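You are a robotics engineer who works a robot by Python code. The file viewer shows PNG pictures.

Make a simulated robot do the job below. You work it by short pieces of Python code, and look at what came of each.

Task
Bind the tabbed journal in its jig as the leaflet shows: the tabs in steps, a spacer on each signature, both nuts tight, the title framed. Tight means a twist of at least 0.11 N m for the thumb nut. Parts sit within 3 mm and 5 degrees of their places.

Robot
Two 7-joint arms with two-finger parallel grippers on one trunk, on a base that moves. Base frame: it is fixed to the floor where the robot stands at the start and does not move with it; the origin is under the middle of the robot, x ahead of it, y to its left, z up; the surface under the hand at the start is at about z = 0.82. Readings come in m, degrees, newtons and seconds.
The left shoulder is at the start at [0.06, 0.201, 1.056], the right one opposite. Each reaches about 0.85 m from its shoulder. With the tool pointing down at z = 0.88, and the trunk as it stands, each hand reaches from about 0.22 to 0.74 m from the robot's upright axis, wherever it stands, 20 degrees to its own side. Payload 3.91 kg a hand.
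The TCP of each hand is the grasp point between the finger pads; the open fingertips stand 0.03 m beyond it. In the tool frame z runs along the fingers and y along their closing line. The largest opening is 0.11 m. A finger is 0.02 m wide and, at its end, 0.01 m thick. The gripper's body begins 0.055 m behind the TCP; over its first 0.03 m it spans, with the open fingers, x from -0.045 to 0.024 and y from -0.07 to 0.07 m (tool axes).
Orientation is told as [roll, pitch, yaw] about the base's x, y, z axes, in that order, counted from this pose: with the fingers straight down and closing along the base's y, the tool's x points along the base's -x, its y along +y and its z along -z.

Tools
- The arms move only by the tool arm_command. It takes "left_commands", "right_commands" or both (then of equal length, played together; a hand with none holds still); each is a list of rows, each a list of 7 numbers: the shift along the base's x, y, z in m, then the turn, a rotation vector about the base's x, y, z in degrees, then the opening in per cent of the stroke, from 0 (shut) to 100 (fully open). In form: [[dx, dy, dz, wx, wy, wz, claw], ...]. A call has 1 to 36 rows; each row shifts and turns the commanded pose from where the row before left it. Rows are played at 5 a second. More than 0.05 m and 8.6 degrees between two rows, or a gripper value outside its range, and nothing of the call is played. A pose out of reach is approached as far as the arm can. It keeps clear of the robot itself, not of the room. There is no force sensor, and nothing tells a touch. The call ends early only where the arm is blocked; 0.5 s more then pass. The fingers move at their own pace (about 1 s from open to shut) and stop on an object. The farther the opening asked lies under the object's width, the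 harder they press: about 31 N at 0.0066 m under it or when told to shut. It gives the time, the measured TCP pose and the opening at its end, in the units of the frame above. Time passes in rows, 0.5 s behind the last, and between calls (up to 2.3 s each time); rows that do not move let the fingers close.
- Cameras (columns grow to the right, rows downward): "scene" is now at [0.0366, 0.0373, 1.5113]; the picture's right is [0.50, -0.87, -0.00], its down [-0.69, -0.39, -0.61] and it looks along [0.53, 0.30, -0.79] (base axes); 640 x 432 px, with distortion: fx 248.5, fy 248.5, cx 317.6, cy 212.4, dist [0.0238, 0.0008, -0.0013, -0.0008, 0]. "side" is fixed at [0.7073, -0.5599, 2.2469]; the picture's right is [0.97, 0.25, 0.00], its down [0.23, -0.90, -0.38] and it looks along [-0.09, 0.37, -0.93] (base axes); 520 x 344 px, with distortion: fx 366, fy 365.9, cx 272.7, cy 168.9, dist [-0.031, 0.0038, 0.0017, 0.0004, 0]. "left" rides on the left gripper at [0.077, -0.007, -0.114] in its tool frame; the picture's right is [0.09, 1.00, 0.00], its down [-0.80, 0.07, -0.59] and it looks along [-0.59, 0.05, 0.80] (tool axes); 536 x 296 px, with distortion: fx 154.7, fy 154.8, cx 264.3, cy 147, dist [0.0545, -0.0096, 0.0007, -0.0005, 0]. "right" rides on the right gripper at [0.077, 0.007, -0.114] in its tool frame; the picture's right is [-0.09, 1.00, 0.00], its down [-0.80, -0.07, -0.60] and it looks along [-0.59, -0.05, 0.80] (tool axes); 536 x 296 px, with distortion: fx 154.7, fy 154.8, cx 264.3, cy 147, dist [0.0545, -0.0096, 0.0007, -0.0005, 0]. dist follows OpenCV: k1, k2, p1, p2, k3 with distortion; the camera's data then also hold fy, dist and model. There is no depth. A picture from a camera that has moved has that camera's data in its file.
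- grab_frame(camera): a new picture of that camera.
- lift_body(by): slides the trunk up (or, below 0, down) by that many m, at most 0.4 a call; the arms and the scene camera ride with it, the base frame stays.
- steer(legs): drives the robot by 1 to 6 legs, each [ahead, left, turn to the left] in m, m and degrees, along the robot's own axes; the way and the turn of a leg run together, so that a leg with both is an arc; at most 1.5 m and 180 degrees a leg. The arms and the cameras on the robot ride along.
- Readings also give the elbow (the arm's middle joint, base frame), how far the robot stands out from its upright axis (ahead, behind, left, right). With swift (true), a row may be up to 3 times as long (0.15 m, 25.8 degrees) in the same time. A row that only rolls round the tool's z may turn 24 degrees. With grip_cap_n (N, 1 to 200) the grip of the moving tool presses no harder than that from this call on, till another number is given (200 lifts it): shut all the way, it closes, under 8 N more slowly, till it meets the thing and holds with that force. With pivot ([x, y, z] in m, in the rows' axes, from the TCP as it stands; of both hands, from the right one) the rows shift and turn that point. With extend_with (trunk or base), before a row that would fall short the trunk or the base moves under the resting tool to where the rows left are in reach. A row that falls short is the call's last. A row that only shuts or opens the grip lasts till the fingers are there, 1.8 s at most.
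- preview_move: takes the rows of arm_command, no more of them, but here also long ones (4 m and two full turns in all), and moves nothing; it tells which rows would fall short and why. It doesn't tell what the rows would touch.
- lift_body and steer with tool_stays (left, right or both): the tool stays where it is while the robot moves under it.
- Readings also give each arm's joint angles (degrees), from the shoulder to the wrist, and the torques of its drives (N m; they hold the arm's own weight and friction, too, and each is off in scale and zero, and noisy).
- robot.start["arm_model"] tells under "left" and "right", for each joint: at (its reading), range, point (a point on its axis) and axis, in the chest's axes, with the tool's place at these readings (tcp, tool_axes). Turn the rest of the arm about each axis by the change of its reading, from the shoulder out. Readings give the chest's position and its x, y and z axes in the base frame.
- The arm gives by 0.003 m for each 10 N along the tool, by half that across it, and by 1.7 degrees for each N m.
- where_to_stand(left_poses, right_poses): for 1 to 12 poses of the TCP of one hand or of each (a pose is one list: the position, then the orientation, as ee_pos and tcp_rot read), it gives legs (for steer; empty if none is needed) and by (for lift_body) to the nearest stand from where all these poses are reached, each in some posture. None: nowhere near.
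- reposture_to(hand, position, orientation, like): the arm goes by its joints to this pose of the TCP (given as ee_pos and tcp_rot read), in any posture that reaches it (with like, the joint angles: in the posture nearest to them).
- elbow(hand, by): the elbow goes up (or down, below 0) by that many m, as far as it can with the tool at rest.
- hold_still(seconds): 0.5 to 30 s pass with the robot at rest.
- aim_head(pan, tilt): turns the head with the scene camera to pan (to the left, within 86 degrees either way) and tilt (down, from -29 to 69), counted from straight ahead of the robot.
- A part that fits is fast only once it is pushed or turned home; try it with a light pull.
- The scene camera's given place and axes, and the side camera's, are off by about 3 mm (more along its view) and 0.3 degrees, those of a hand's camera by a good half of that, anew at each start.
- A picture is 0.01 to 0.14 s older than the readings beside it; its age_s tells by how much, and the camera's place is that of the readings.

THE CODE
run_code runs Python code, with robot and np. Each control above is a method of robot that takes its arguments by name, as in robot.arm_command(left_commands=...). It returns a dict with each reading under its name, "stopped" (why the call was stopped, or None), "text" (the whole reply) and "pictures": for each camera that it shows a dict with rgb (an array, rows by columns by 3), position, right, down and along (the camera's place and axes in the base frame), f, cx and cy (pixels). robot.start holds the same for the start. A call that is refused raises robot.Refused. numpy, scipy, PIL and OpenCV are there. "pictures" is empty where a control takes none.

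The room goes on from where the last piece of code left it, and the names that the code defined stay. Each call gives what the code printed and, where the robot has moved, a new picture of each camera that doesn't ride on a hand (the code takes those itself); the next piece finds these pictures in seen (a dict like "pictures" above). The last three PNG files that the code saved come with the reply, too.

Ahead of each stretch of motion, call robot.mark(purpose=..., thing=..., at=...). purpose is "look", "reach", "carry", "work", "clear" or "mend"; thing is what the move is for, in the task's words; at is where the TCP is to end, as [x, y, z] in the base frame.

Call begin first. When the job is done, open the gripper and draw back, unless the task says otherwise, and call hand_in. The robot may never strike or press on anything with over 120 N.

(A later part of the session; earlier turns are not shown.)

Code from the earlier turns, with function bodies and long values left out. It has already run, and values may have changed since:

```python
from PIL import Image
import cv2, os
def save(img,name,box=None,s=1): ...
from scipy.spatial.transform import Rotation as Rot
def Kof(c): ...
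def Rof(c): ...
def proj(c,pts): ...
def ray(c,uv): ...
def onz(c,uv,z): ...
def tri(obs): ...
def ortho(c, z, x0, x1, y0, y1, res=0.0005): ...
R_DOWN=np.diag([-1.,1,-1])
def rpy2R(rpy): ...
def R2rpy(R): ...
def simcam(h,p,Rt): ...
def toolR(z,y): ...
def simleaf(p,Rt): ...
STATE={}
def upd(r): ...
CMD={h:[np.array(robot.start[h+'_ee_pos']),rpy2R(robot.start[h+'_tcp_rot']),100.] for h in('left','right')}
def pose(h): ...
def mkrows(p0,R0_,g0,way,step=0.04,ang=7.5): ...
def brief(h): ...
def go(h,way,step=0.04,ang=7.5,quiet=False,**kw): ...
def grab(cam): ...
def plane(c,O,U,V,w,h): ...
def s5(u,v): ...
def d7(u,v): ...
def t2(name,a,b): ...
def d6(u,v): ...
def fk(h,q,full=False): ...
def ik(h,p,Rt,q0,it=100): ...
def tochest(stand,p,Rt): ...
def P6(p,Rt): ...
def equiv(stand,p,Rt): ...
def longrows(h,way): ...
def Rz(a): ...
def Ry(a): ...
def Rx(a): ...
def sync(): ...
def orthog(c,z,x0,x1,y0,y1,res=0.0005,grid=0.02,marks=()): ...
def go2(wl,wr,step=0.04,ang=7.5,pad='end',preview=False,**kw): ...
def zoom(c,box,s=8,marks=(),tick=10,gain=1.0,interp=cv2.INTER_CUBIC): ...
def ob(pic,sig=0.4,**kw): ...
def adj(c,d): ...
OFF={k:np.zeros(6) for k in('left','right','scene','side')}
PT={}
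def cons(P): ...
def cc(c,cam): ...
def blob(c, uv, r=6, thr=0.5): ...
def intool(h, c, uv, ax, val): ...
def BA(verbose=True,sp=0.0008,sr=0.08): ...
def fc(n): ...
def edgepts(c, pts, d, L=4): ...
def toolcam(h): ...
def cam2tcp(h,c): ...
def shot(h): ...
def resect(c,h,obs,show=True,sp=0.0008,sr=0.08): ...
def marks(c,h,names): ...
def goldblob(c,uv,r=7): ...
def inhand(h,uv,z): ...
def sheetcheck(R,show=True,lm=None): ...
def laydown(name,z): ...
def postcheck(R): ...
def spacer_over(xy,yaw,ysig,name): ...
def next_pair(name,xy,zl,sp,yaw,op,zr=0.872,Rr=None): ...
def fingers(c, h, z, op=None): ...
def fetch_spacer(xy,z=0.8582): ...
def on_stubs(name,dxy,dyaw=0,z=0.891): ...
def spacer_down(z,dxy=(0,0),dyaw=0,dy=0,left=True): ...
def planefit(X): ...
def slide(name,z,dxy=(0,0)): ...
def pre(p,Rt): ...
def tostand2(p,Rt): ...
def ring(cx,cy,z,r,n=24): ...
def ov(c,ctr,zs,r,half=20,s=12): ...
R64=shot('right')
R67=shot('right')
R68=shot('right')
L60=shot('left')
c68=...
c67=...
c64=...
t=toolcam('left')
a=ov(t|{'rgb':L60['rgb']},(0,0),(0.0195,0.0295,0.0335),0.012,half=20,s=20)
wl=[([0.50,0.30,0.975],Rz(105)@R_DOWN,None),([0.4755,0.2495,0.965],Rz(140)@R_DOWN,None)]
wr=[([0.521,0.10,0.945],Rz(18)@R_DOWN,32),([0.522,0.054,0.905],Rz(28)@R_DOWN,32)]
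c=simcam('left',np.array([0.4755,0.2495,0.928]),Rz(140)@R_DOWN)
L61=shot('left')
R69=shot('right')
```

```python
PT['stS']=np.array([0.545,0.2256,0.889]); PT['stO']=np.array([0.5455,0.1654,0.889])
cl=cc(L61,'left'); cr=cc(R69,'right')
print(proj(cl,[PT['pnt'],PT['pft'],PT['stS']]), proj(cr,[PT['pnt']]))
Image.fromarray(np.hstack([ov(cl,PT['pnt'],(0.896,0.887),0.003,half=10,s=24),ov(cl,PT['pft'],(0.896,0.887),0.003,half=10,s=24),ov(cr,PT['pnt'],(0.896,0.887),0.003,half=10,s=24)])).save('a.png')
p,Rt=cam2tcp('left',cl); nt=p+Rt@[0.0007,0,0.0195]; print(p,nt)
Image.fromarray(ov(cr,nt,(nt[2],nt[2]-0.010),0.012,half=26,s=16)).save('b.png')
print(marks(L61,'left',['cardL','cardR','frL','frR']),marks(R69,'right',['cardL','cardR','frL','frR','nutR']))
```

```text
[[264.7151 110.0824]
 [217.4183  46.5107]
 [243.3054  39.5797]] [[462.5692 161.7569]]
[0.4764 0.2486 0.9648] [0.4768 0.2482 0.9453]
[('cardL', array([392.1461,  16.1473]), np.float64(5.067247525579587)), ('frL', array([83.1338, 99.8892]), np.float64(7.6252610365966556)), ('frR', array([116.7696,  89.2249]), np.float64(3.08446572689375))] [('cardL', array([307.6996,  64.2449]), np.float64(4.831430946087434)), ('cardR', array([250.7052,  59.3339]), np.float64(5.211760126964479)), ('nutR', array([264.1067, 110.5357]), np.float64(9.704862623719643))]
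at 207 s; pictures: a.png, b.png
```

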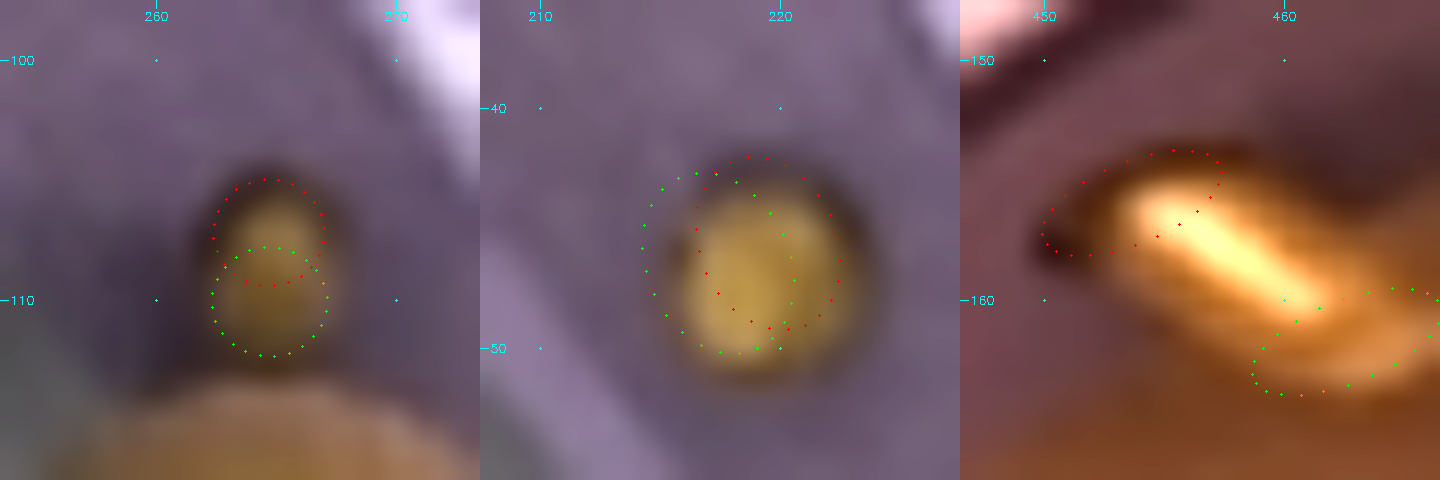

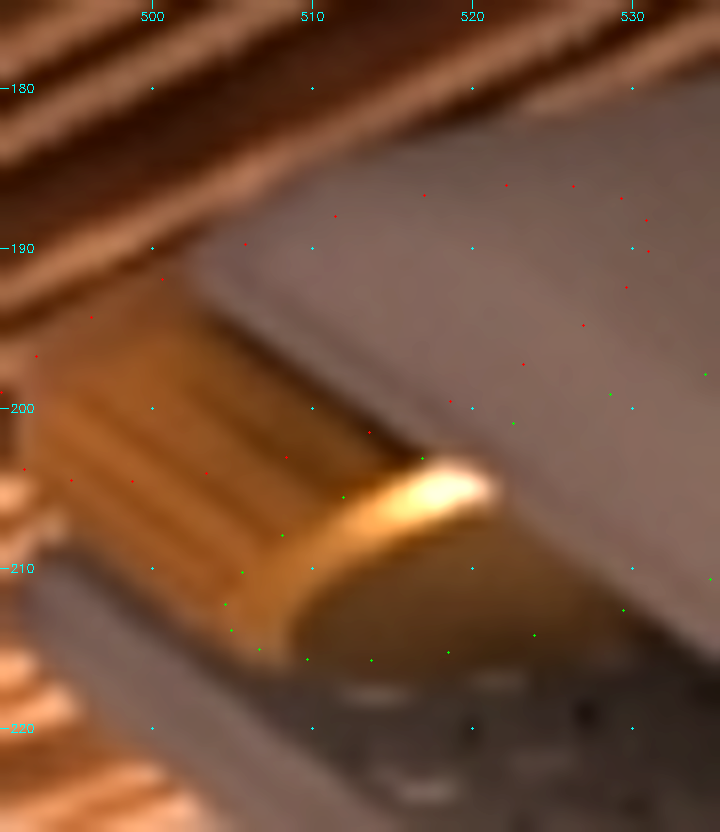

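```python
Image.fromarray(np.hstack([ov(cl,PT['stS'],(0.893,0.885),0.002,half=10,s=24),zoom(L61,(382,6,402,26),24,marks=[proj(cl,PT['cardL'])[0]],tick=5),zoom(L61,(73,88,93,108),24,marks=[proj(cl,PT['frL'])[0]],tick=5,gain=1.4),zoom(L61,(106,78,126,98),24,marks=[proj(cl,PT['frR'])[0]],tick=5,gain=1.4)])).save('a.png')
Image.fromarray(zoom(L61,(170,0,400,130),6,marks=proj(cl,[PT[k] for k in PT if k in('cA','cB','cC','cD','covNL','covNR','covFL','covFR')]),tick=10)).save('b.png')
for k in('cardL','cardR','nutR'): print(k,proj(cr,PT[k]))
print({k:PT[k].round(4) for k in('cA','cB','cC','cD','covNL','covNR','covFL','covFR','pnb','pfb','stRb','stRt','stLm','stRm')})
print(OFF)
```

```text
cardL [[306.0867  63.2629]]
cardR [[249.5887  58.5775]]
nutR [[264.0975 110.5623]]
{'cA': array([0.4425, 0.0762, 0.8325]), 'cB': array([0.465 , 0.0064, 0.8424]), 'cC': array([0.4972, 0.0162, 0.8407]), 'cD': array([0.4745, 0.0862, 0.831 ]), 'covNL': array([0.6179, 0.3212, 0.8429]), 'covNR': array([0.6177, 0.206 , 0.833 ]), 'covFL': array([0.7726, 0.3206, 0.8449]), 'covFR': array([0.771 , 0.2075, 0.8346]), 'pnb': array([0.4751, 0.249 , 0.8328]), 'pfb': array([0.5551, 0.249 , 0.8328]), 'stRb': array([0.7252, 0.2233, 0.8355]), 'stRt': array([0.7248, 0.2221, 0.8432]), 'stLm': array([0.7248, 0.2826, 0.8457]), 'stRm': array([0.725 , 0.2227, 0.8394])}
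{'left': array([-0.0001, -0.0003, -0.0008,  0.0382,  0.0608, -0.1296]), 'right': array([ 0.0002,  0.0017,  0.0005,  0.0879, -0.0385,  0.1017]), 'scene': array([ 0.0025, -0.0033, -0.001 , -0.1677,  0.0743,  0.0478]), 'side': array([-0., -0., -0.,  0.,  0.,  0.])}
at 207 s; pictures: a.png, b.png
```

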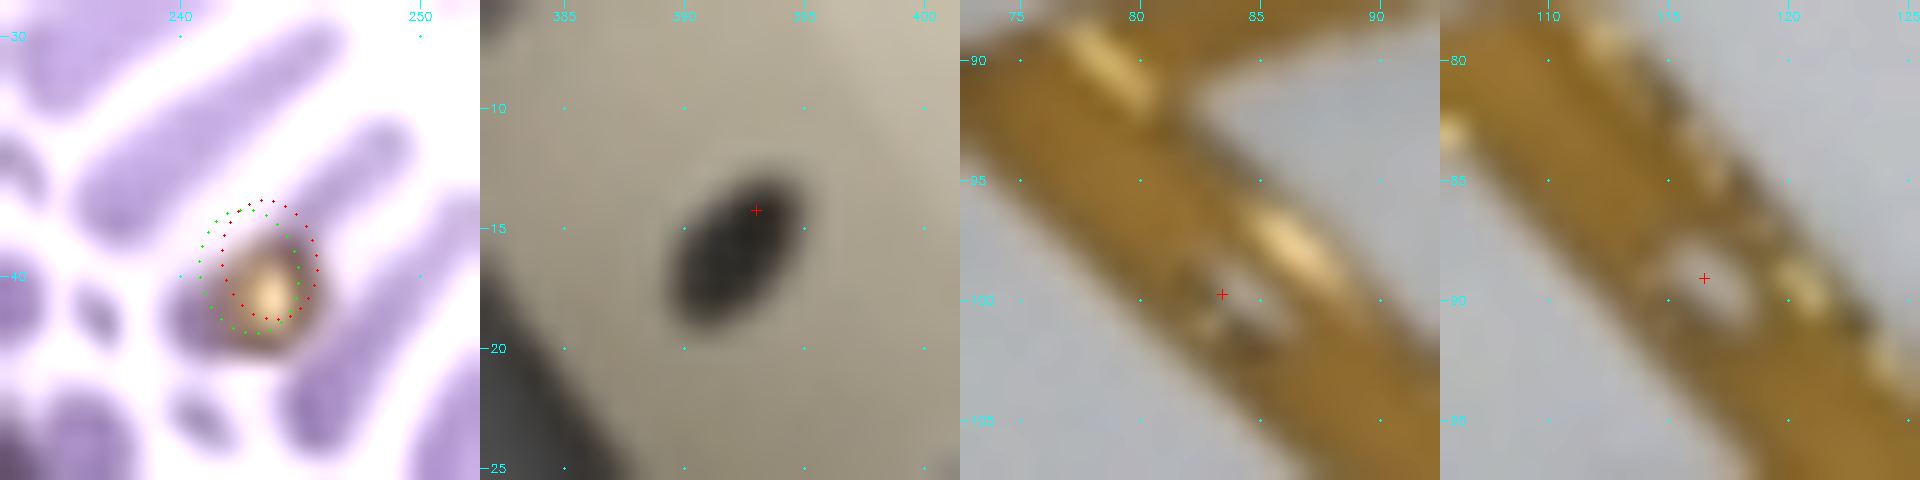

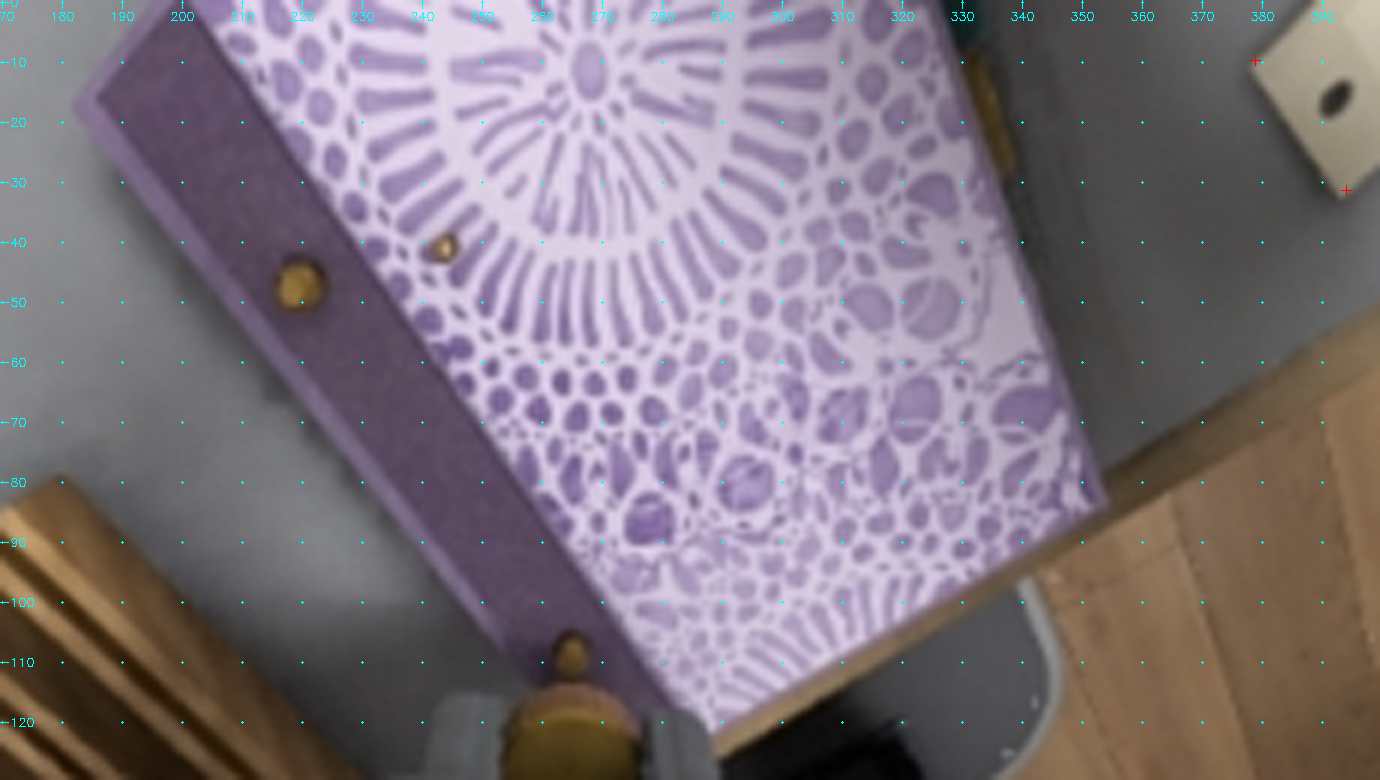

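```python
obsL=[(PT['pnt'],(264.8,110.3)),([0.4752,0.2491,0.887],(264.9,107.2)),(PT['pft'],(218.6,47.9)),([0.5551,0.249,0.887],(220.4,46.6)),(PT['stS'],(243.8,40.9),0.5),(PT['cardL'],(392.1,16.1)),(PT['frL'],(84.3,100.0),0.6),(PT['frR'],(116.8,89.3),0.5)]
c1=resect(L61,'left',obsL,sp=0.0012,sr=0.1); p,Rt=cam2tcp('left',c1); print(p,R2rpy(Rt))
nt=p+Rt@[0.0007,0,0.0195]; nb=p+Rt@[0.0007,0,0.034]; print('nut top',nt,'bottom',nb)
c2=resect(R69,'right',[(PT['pnt'],(462.6,162.0),0.5),([0.4752,0.2491,0.887],(453.8,155.8),0.5),(PT['cardL'],(307.7,64.2)),(PT['cardR'],(250.7,59.3))],sp=0.0012)
print(cam2tcp('right',c2)[0])
Image.fromarray(ov(c2,nt,(nt[2],nt[2]-0.010),0.012,half=26,s=16)).save('b.png')
```

```text
resect 8 [-0.6 -0.1 -1.6] [-0.02 -0.11  0.06] res [0.2 0.4 0.3 0.1 0.1 0.2 0.1 0.7]
[0.4774 0.2483 0.966 ] [  0.0698  -0.3179 139.649 ]
nut top [0.4778 0.2479 0.9465] bottom [0.4778 0.2479 0.932 ]
resect 4 [-1.3 -0.3 -0.9] [ 0.   -0.01  0.  ] res [0.2 0.4 0.6 0.2]
[0.5215 0.0508 0.9053]
at 207 s; pictures: b.png
```

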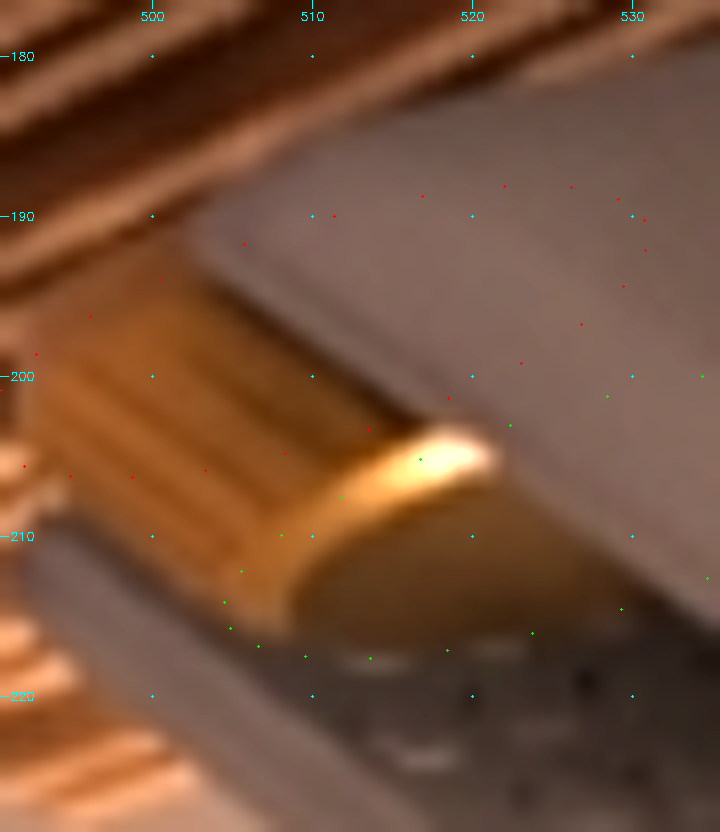

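```python
go('left',[([0.4733,0.2505,0.933],Rz(140.3)@R_DOWN,None,2)])
L62=shot('left'); R70=shot('right')
cl=cc(L62,'left'); cr=adj(cc(R69,'right'),np.zeros(6)); cr=c2|{'rgb':R70['rgb']}
Image.fromarray(np.hstack([ov(cl,PT['pft'],(0.896,0.887),0.003,half=10,s=24),ov(cl,PT['stS'],(0.893,0.885),0.002,half=10,s=24),zoom(L62,(244,106,284,146),12,tick=5,gain=1.3)])).save('a.png')
Image.fromarray(zoom(R70,(435,140,505,200),14,gain=1.3,tick=5)).save('b.png')
save(L62,'c.png',s=2)
```

```text
left [0.4741 0.252  0.9316] rot [-0.1, -0.5, 140.1] op 0.0232 q [-85.7, 70.2, -73.1, 108.1, 53.5, 64.5, 132.4] tq [-1.69, -10.83, -6.97, -3.23, -0.03, -0.14, -0.09] err mm [ 0.8  1.5 -1.4] deg [ 0.4   0.32 -0.2 ] t 207.4
at 207 s; pictures: scene, side, a.png, b.png, c.png
```

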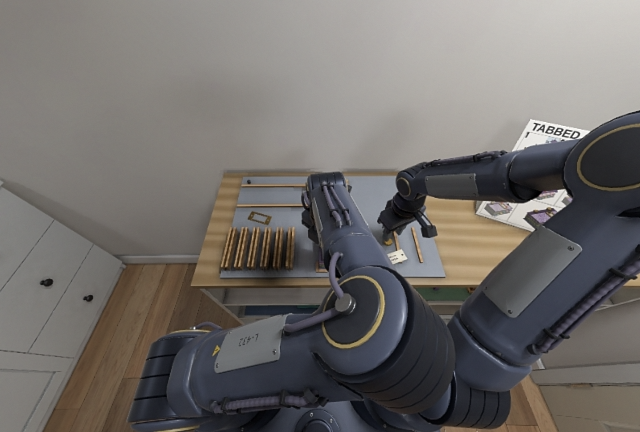

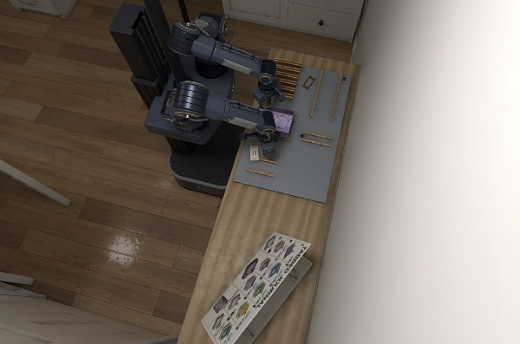

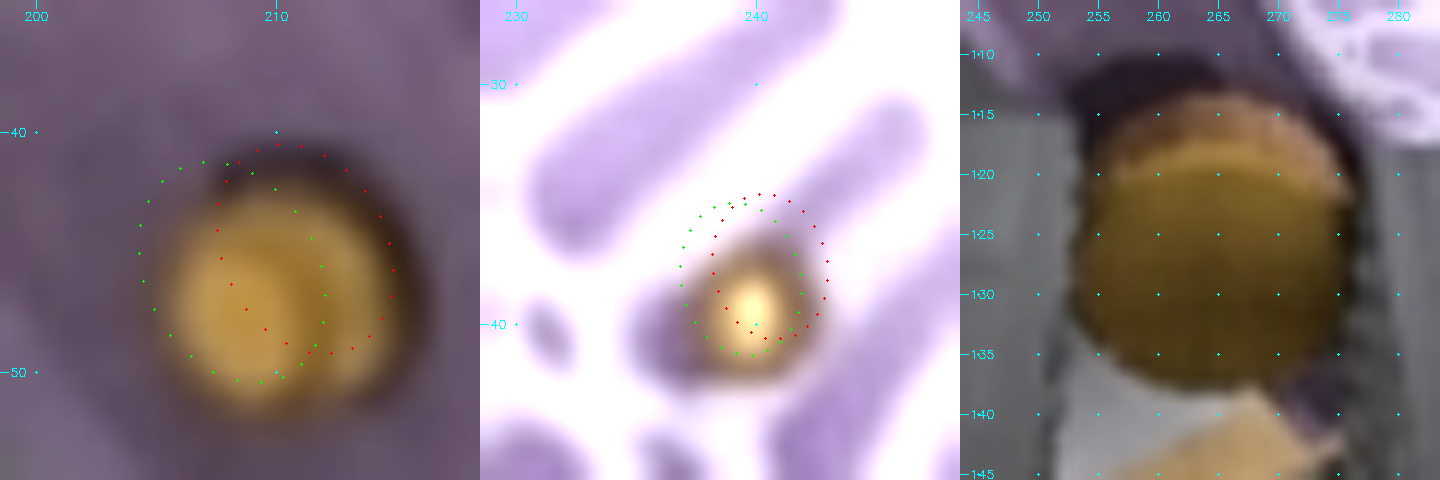

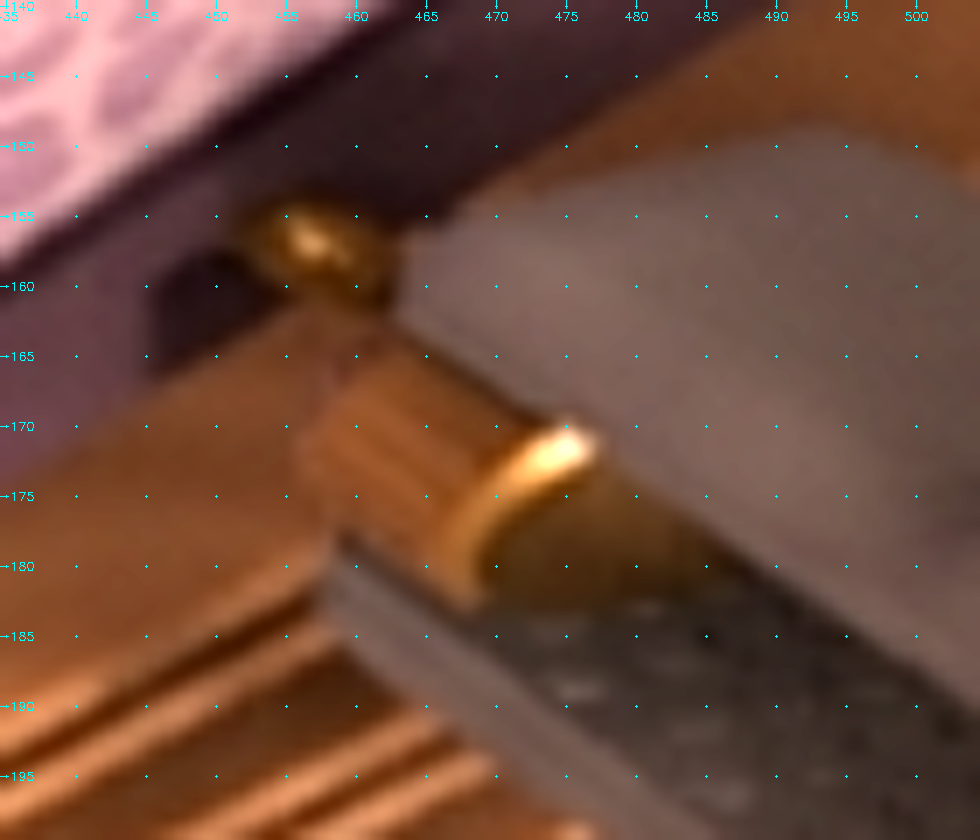

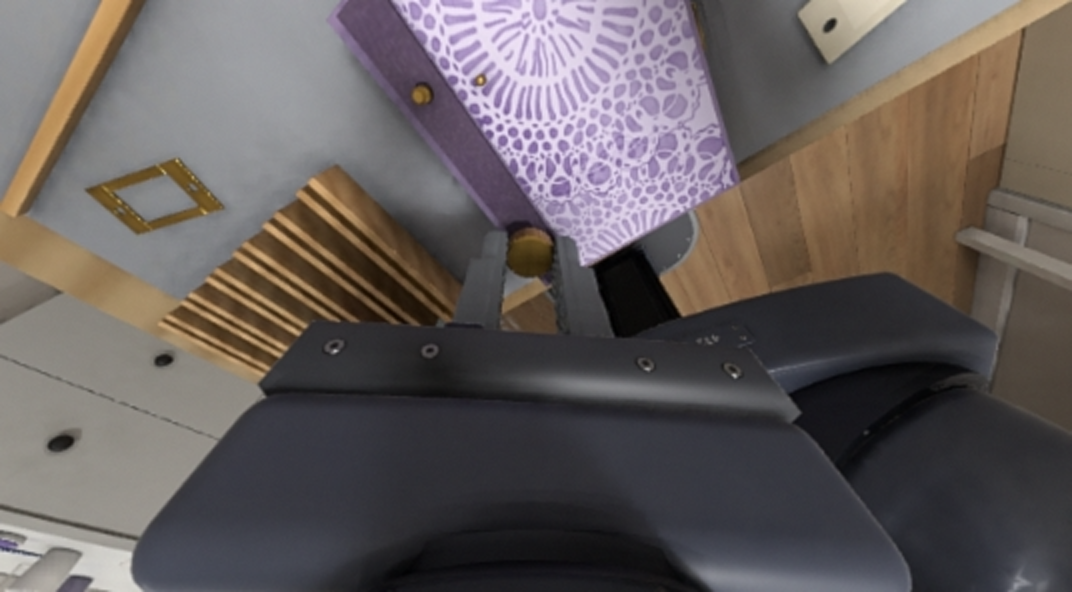

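```python
def gmask(h,c):
    # pixels that are free of the robot's own hand
    m=np.ones(c['rgb'].shape[:2],np.uint8); m[156:,:]=0
    op=STATE[h+'_opening'] if 'op' not in c else c['op']
    w=int(22+op*1000*0.55); m[108:,264-w-12:264+w+14]=0
    m[:3]=0; m[:,:3]=0; m[:,-3:]=0
    return m
def patch(c,X,n=25,res=0.0006,zf=None):
    g=(np.arange(n)-(n-1)/2)*res; xx,yy=np.meshgrid(X[0]+g,X[1]+g,indexing='ij')
    P=np.c_[xx.ravel(),yy.ravel(),np.full(n*n,X[2])]; uv=proj(c,P).astype(np.float32)
    im=c['rgb'].astype(np.float32)[...,1]
    return cv2.remap(im,uv[:,0].reshape(n,n),uv[:,1].reshape(n,n),cv2.INTER_CUBIC),uv
def okp(m,uv):
    u=np.round(uv).astype(int)
    if u[:,0].min()<0 or u[:,1].min()<0 or u[:,0].max()>=m.shape[1] or u[:,1].max()>=m.shape[0]: return False
    return m[u[:,1],u[:,0]].all()
def match(cref,mref,c,m,X,S=7,n=25,res=0.0006):
    a,ua=patch(cref,X,n,res); b,ub=patch(c,X,n+2*S,res)
    if not okp(mref,ua) or not okp(m,patch(c,X,n,res)[1]): return None
    r=cv2.matchTemplate(cv2.GaussianBlur(b,(0,0),0.8),cv2.GaussianBlur(a,(0,0),0.8),cv2.TM_CCOEFF_NORMED); i,j=np.unravel_index(r.argmax(),r.shape)
    if r[i,j]<0.75 or min(i,j)==0 or max(i,j)==2*S: return None
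    di=0.5*(r[i-1,j]-r[i+1,j])/(r[i-1,j]-2*r[i,j]+r[i+1,j]); dj=0.5*(r[i,j-1]-r[i,j+1])/(r[i,j-1]-2*r[i,j]+r[i,j+1])
    return proj(c,[X[0]+(i+di-S)*res,X[1]+(j+dj-S)*res,X[2]])[0]
GRID=[np.array([x,y,0.8848]) for x in np.arange(0.448,0.586,0.012) for y in np.arange(0.158,0.232,0.012) if min(np.hypot(x-0.545,y-0.2256),np.hypot(x-0.5455,y-0.1654))>0.012]
L61['op']=0.0232
def track(c,h,ref,grid=GRID,show=True):
    m=gmask(h,c); c1=cc(c,h)
    for it in range(2):
        obs=[]
        for X in grid:
            q=match(ref[0],ref[1],c1,m,X)
            if q is not None: obs.append((X,q,0.2))
        if len(obs)<4: print('few',len(obs)); return cc(c,h)
        c1=resect(c,h,obs,show=False,sp=0.0012,sr=0.12)
    e=np.array([proj(c1,o[0])[0]-o[1] for o in obs])
    p,Rt=cam2tcp(h,c1)
    if show: print('track',len(obs),'rms',e.std().round(2),p.round(4),R2rpy(Rt).round(2))
    return c1
REF=(c1,gmask('left',L61))
t62=track(L62,'left',REF); p,Rt=cam2tcp('left',t62); print('nut bottom',p+Rt@[0.0007,0,0.034])
for nm,c,op in(('R68',R68,0.033),('R67',R67,0.019),('R64',R64,0.019)):
    c['op']=op; t=track(c,'right',REF)
print([cam2tcp('right',x)[0] for x in(c68,c67,c64)])
nt=p+Rt@[0.0007,0,0.0195]
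Image.fromarray(ov(cr,nt,(nt[2],nt[2]-0.010),0.012,half=26,s=16)).save('b.png')
```

```text
track 44 rms 0.04 [0.4752 0.2493 0.9334] [ -0.1   -0.39 140.15]
nut bottom [0.4756 0.2491 0.8994]
track 32 rms 0.18 [0.5187 0.2331 0.9511] [ 0.29  0.25 -0.54]
track 33 rms 0.18 [0.5167 0.2501 0.916 ] [ 0.28  0.64 -0.42]
track 19 rms 0.18 [0.549  0.2163 0.9573] [-0.13  0.07  0.25]
[array([0.5191, 0.2336, 0.9499]), array([0.517 , 0.2498, 0.9149]), array([0.5495, 0.2164, 0.9565])]
at 207 s; pictures: b.png
```

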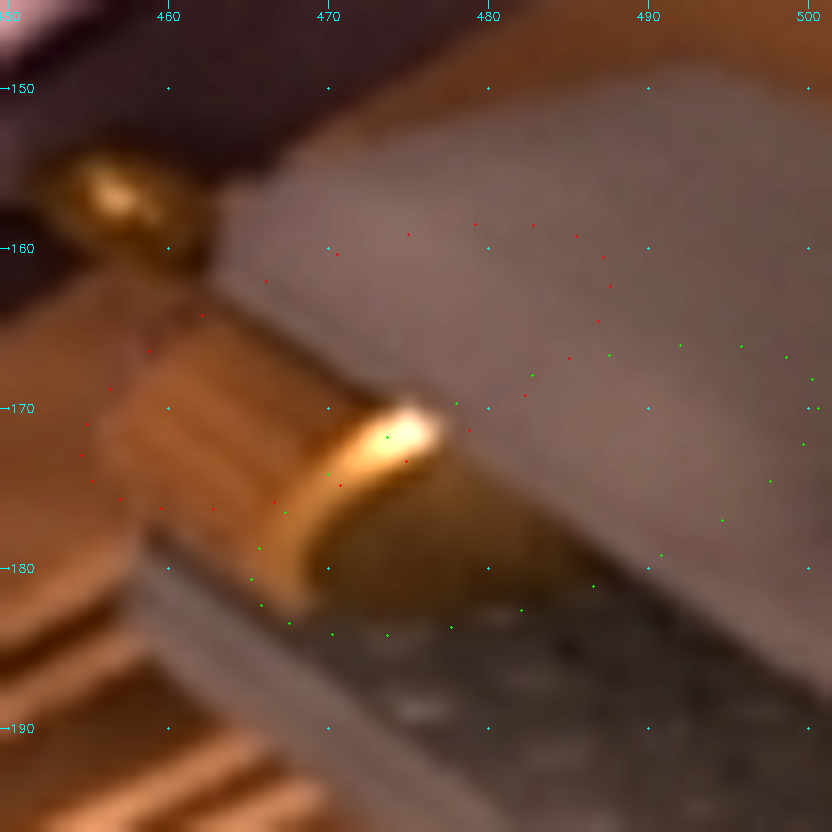

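```python
def lt(h='left',ref=None,off=(0.0007,0,0.034)):
    c=shot(h); c['op']=STATE[h+'_opening']; t=track(c,h,ref or REF); p,Rt=cam2tcp(h,t); print('  part at',(p+Rt@np.array(off)).round(4),'cmd',CMD[h][0].round(4)); return c,t
robot.mark(purpose="work",thing="thumb nut",at=[0.4751,0.249,0.922])
go('left',[([0.4731,0.2505,0.927],None,None,2)])
L63,t63=lt(); R71=shot('right')
Image.fromarray(zoom(R71,(435,140,505,200),14,gain=1.3,tick=5)).save('b.png')
```

```text
left [0.4741 0.25   0.9257] rot [0.0, -0.5, 140.1] op 0.0232 q [-85.4, 70.5, -72.4, 108.5, 54.1, 63.7, 132.2] tq [-2.1, -10.69, -6.41, -2.75, 0.01, -0.1, -0.09] err mm [ 1.  -0.5 -1.3] deg [ 0.32  0.38 -0.2 ] t 208.2
track 42 rms 0.05 [0.4749 0.2491 0.928 ] [ -0.08  -0.44 140.12]
  part at [0.4753 0.2489 0.894 ] cmd [0.4731 0.2505 0.927 ]
at 208 s; pictures: scene, side, b.png
```

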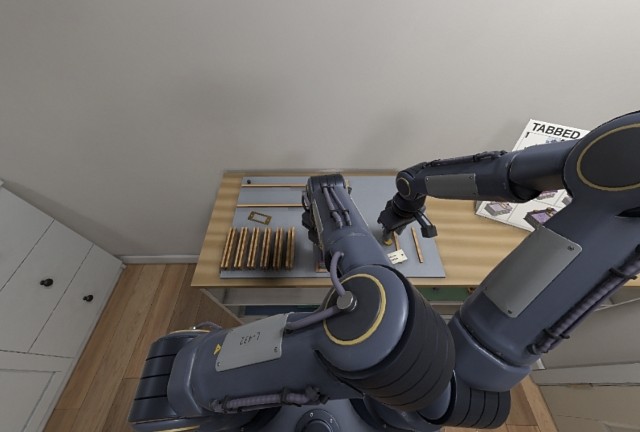

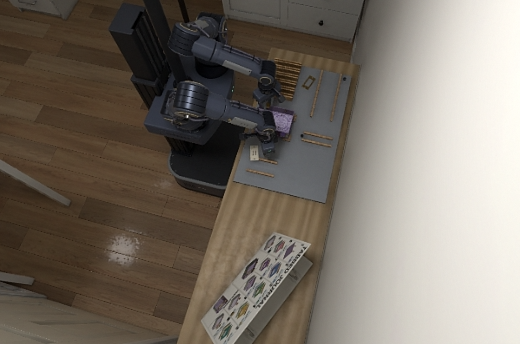

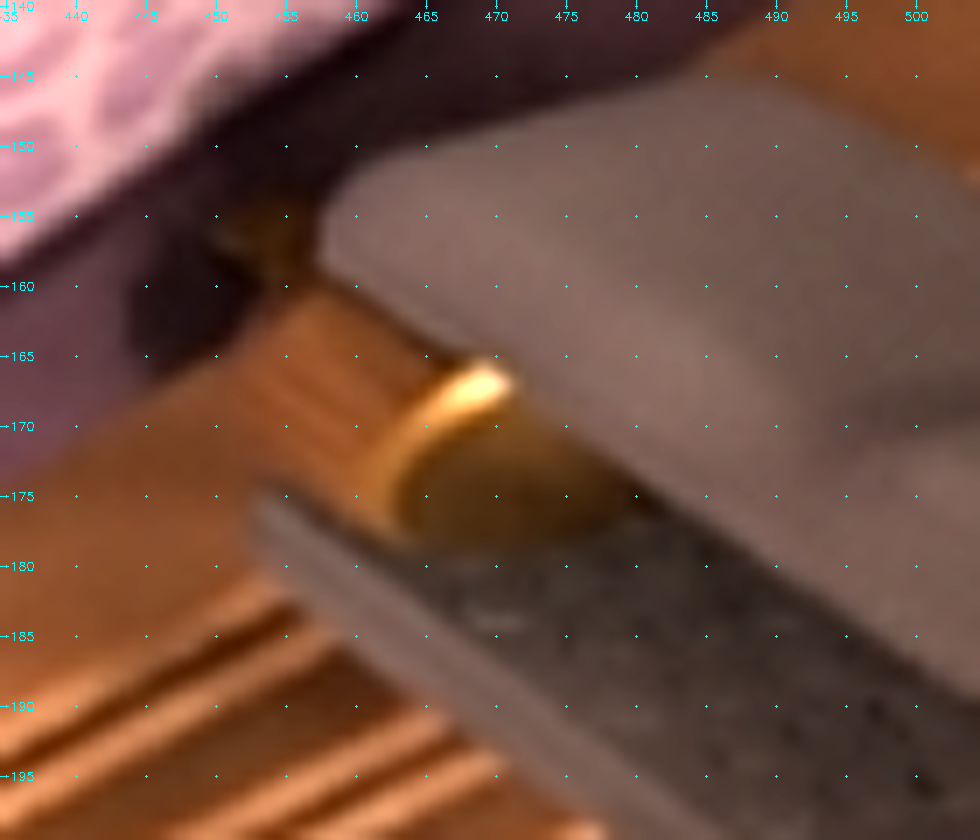

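```python
go('left',[([0.4731,0.2505,0.925],None,None,1)])
L64,t64=lt(); R72=shot('right')
Image.fromarray(zoom(R72,(435,140,505,200),14,gain=1.8,tick=5)).save('b.png')
```

```text
left [0.4744 0.2506 0.9238] rot [0.1, -0.5, 140.1] op 0.0232 q [-85.2, 70.6, -72.2, 108.4, 54.3, 63.5, 132.0] tq [-1.58, -10.19, -7.47, -3.66, 0.02, -0.36, -0.06] err mm [ 1.3  0.1 -1.2] deg [ 0.24  0.45 -0.2 ] t 208.8
track 42 rms 0.05 [0.4747 0.2495 0.9257] [  0.    -0.48 140.15]
  part at [0.475  0.2493 0.8917] cmd [0.4731 0.2505 0.925 ]
at 209 s; pictures: scene, side, b.png
```

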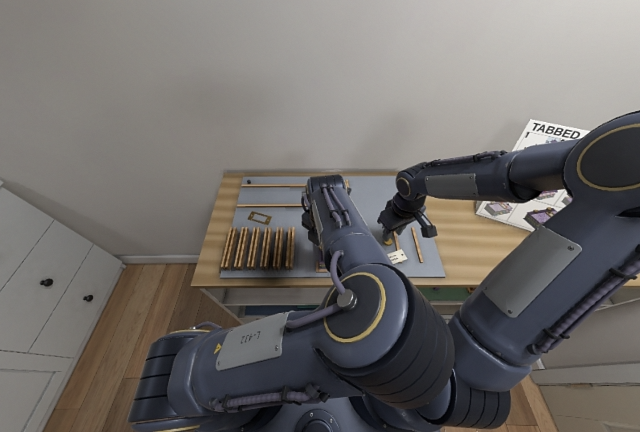

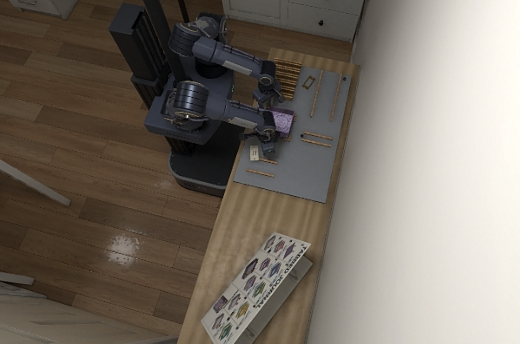

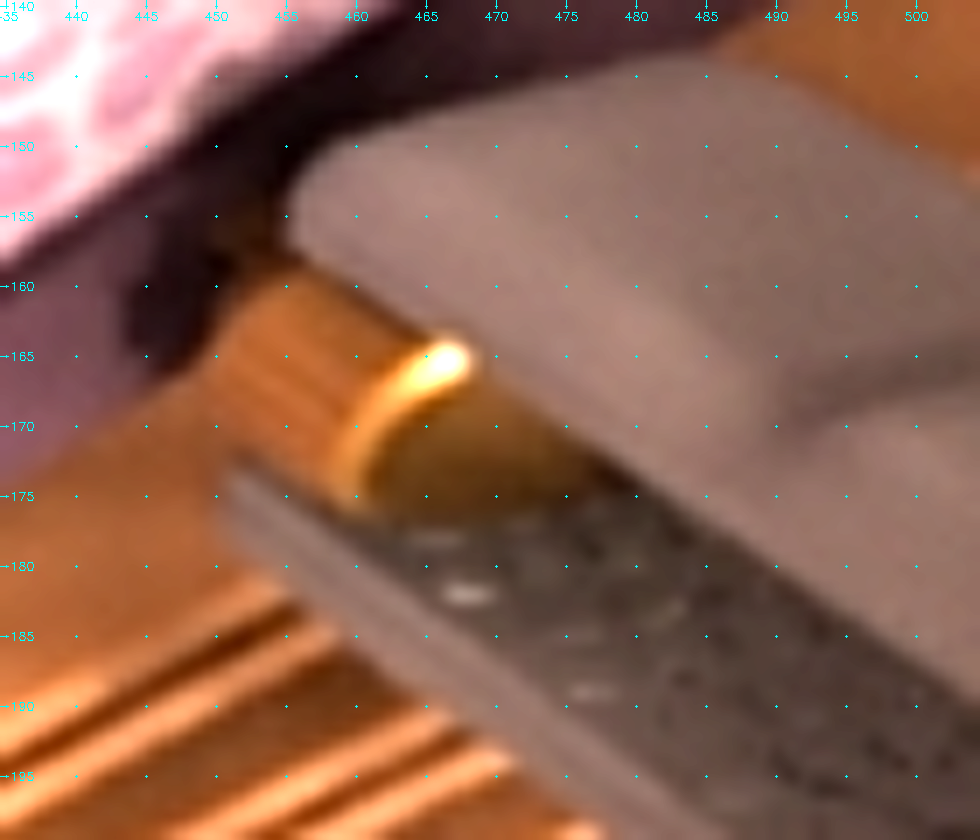

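```python
go('left',[([0.4732,0.2504,0.9225],None,None,1)])
L65,t65=lt(); R73=shot('right')
Image.fromarray(zoom(R73,(435,140,505,200),14,gain=1.8,tick=5)).save('b.png')
```

```text
left [0.4744 0.2506 0.9237] rot [0.0, -0.4, 140.1] op 0.0231 q [-85.2, 70.7, -72.1, 108.5, 54.3, 63.4, 132.0] tq [-0.84, -8.62, -4.46, -2.35, 0.21, -0.45, -0.08] err mm [1.2 0.2 1.2] deg [ 0.26  0.31 -0.2 ] t 209.2
track 42 rms 0.05 [0.4746 0.2495 0.9256] [ -0.07  -0.39 140.16]
  part at [0.475  0.2492 0.8916] cmd [0.4732 0.2504 0.9225]
at 209 s; pictures: scene, side, b.png
```

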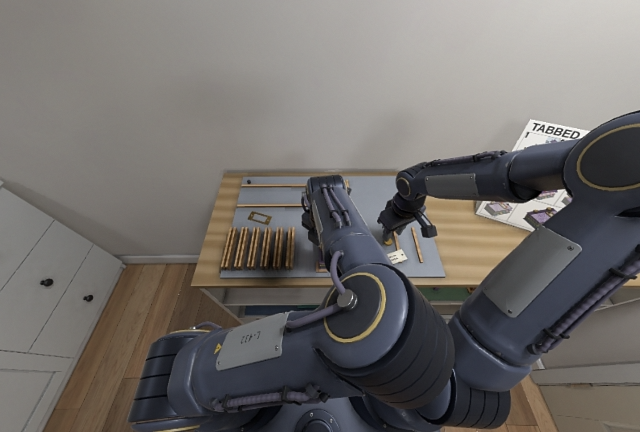

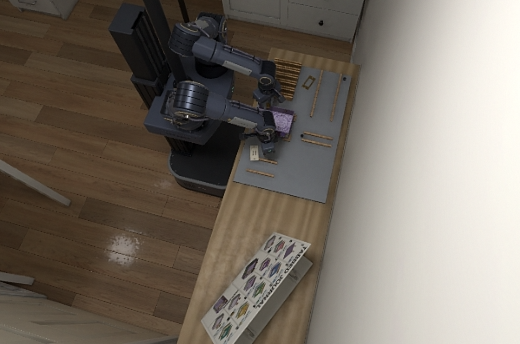

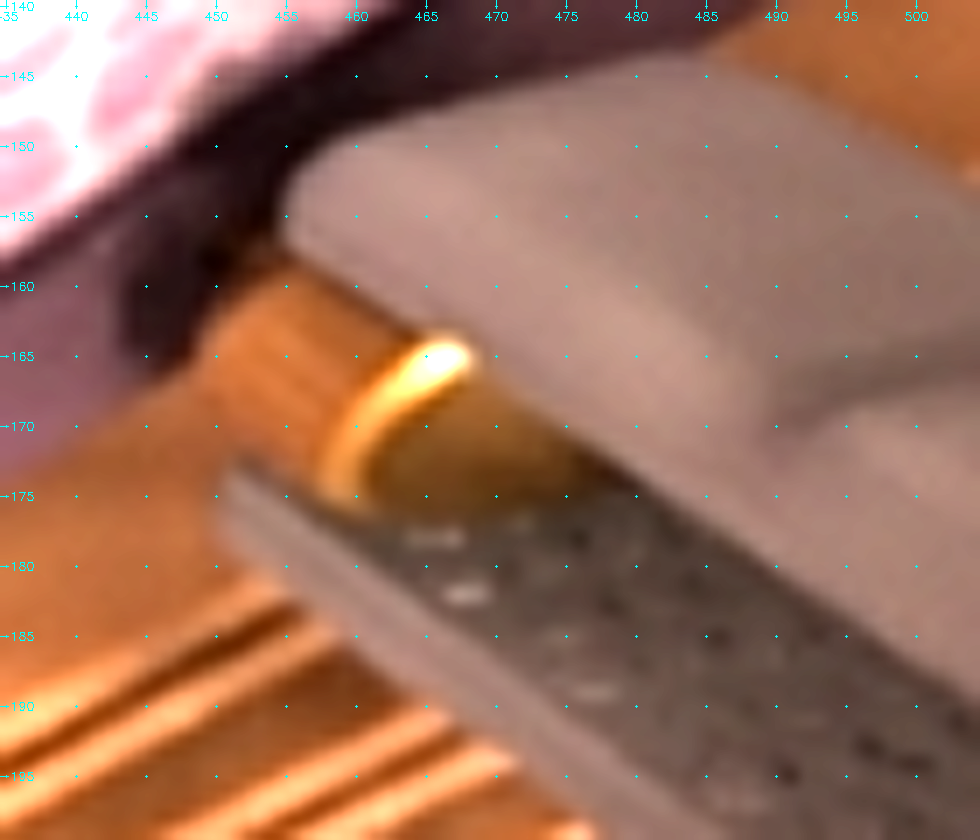

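```python
def roll(h,deg,step=24,**kw):
    n=int(np.ceil(abs(deg)/step-1e-9)); g=float(CMD[h][2])
    ax=-CMD[h][1][:,2]
    rows=[[0,0,0,*[float(x) for x in ax*deg/n],g]]*n
    r=upd(robot.arm_command(**{h+'_commands':rows},**kw))
    if r['stopped']: print('STOPPED',r['stopped'],r['text']); p,Rm=pose(h); CMD[h][0]=p; CMD[h][1]=Rm; return r
    CMD[h][1]=Rot.from_rotvec(ax*deg,degrees=True).as_matrix()@CMD[h][1]
    p,Rm=pose(h); print(brief(h),'err mm',((p-CMD[h][0])*1000).round(1),'deg',Rot.from_matrix(Rm@CMD[h][1].T).as_rotvec(degrees=True).round(2),'t',STATE['clock'])
    return r
roll('left',-96,grip_cap_n=14)
L66,t66=lt(); R74=shot('right')
Image.fromarray(zoom(R74,(435,140,505,200),14,gain=1.8,tick=5)).save('b.png'); save(L66,'a.png',s=2)
```

```text
left [0.4752 0.251  0.9231] rot [0.3, -0.4, 44.6] op 0.023 q [-76.8, 55.4, -54.3, 108.5, 33.4, 50.0, 52.6] tq [-1.91, -9.0, -1.77, -3.31, 0.31, 0.03, -0.1] err mm [2.  0.6 0.6] deg [ 0.49 -0.08  0.3 ] t 210.4
track 38 rms 0.19 [0.4747 0.2486 0.9276] [ 1.3  -0.76 46.  ]
  part at [0.474  0.2489 0.8936] cmd [0.4732 0.2504 0.9225]
at 210 s; pictures: scene, side, b.png, a.png
```

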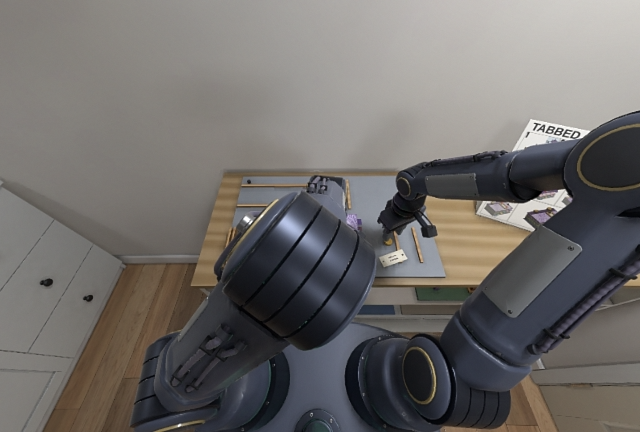

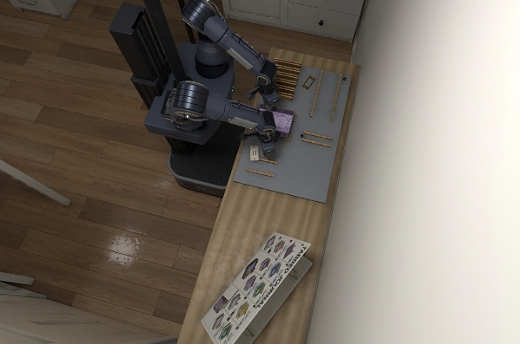

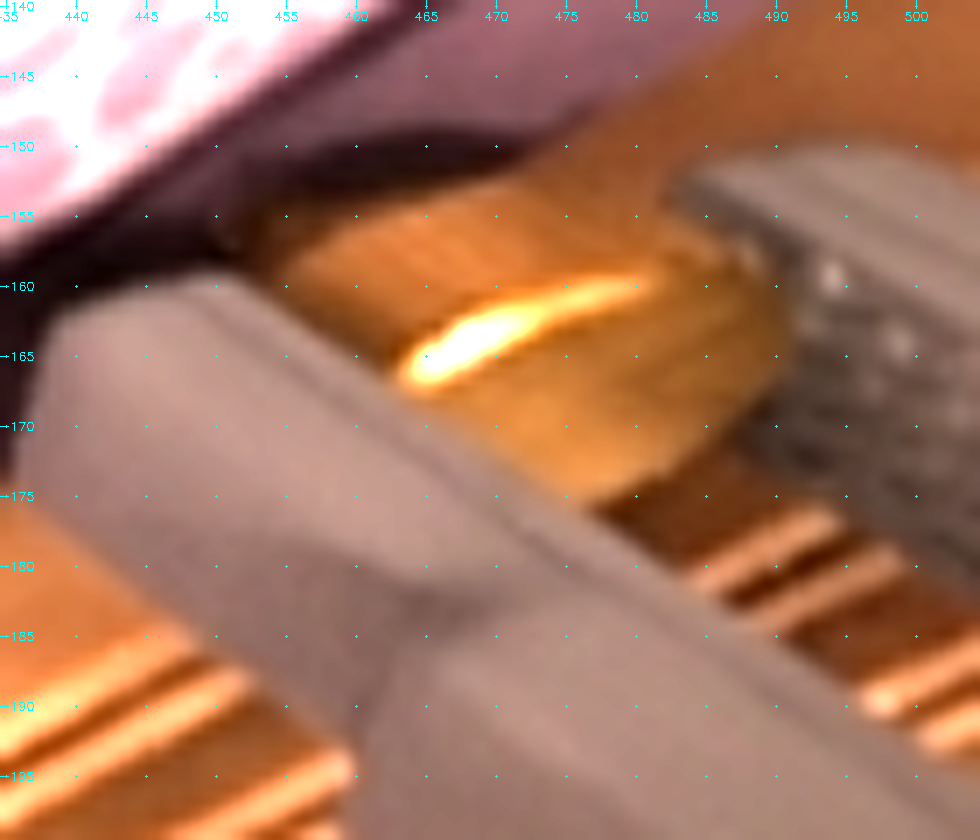

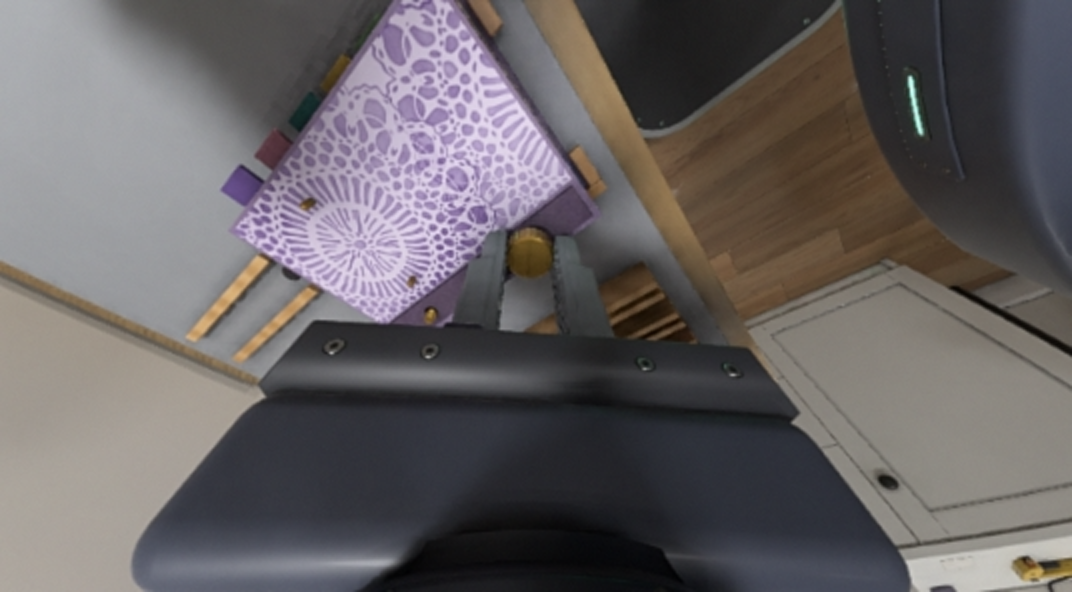

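```python
L67,t67=lt(); R75=shot('right')
a=np.abs(R75['rgb'].astype(int)-R69['rgb'].astype(int)).astype(np.uint8)
Image.fromarray(np.vstack([zoom(R69,(330,60,520,200),4),zoom(R75,(330,60,520,200),4)])).save('a.png')
for nm,c in(('R69',R69),('R73',R73),('R75',R75)):
    g=cv2.cvtColor(c['rgb'],cv2.COLOR_RGB2GRAY).astype(np.float32)
    if nm=='R69': g0=g
    print(nm,[np.round(cv2.phaseCorrelate(g0[y:y+32,x:x+32].copy(),g[y:y+32,x:x+32].copy(),cv2.createHanningWindow((32,32),cv2.CV_32F))[0],2) for x,y in((400,100),(430,110),(375,125),(265,45))])
```

```text
track 38 rms 0.19 [0.4747 0.2486 0.9276] [ 1.32 -0.79 46.01]
  part at [0.474  0.2489 0.8936] cmd [0.4732 0.2504 0.9225]
R69 [array([0., 0.]), array([-0., -0.]), array([0., 0.]), array([0., 0.])]
R73 [array([-0.13, -0.04]), array([-0.33, -0.13]), array([-0.09,  0.06]), array([ 0.41, -0.21])]
R75 [array([ 0.01, -0.19]), array([-0.04, -0.28]), array([-0.11, -0.03]), array([ 0.14, -0.61])]
at 210 s; pictures: a.png
```

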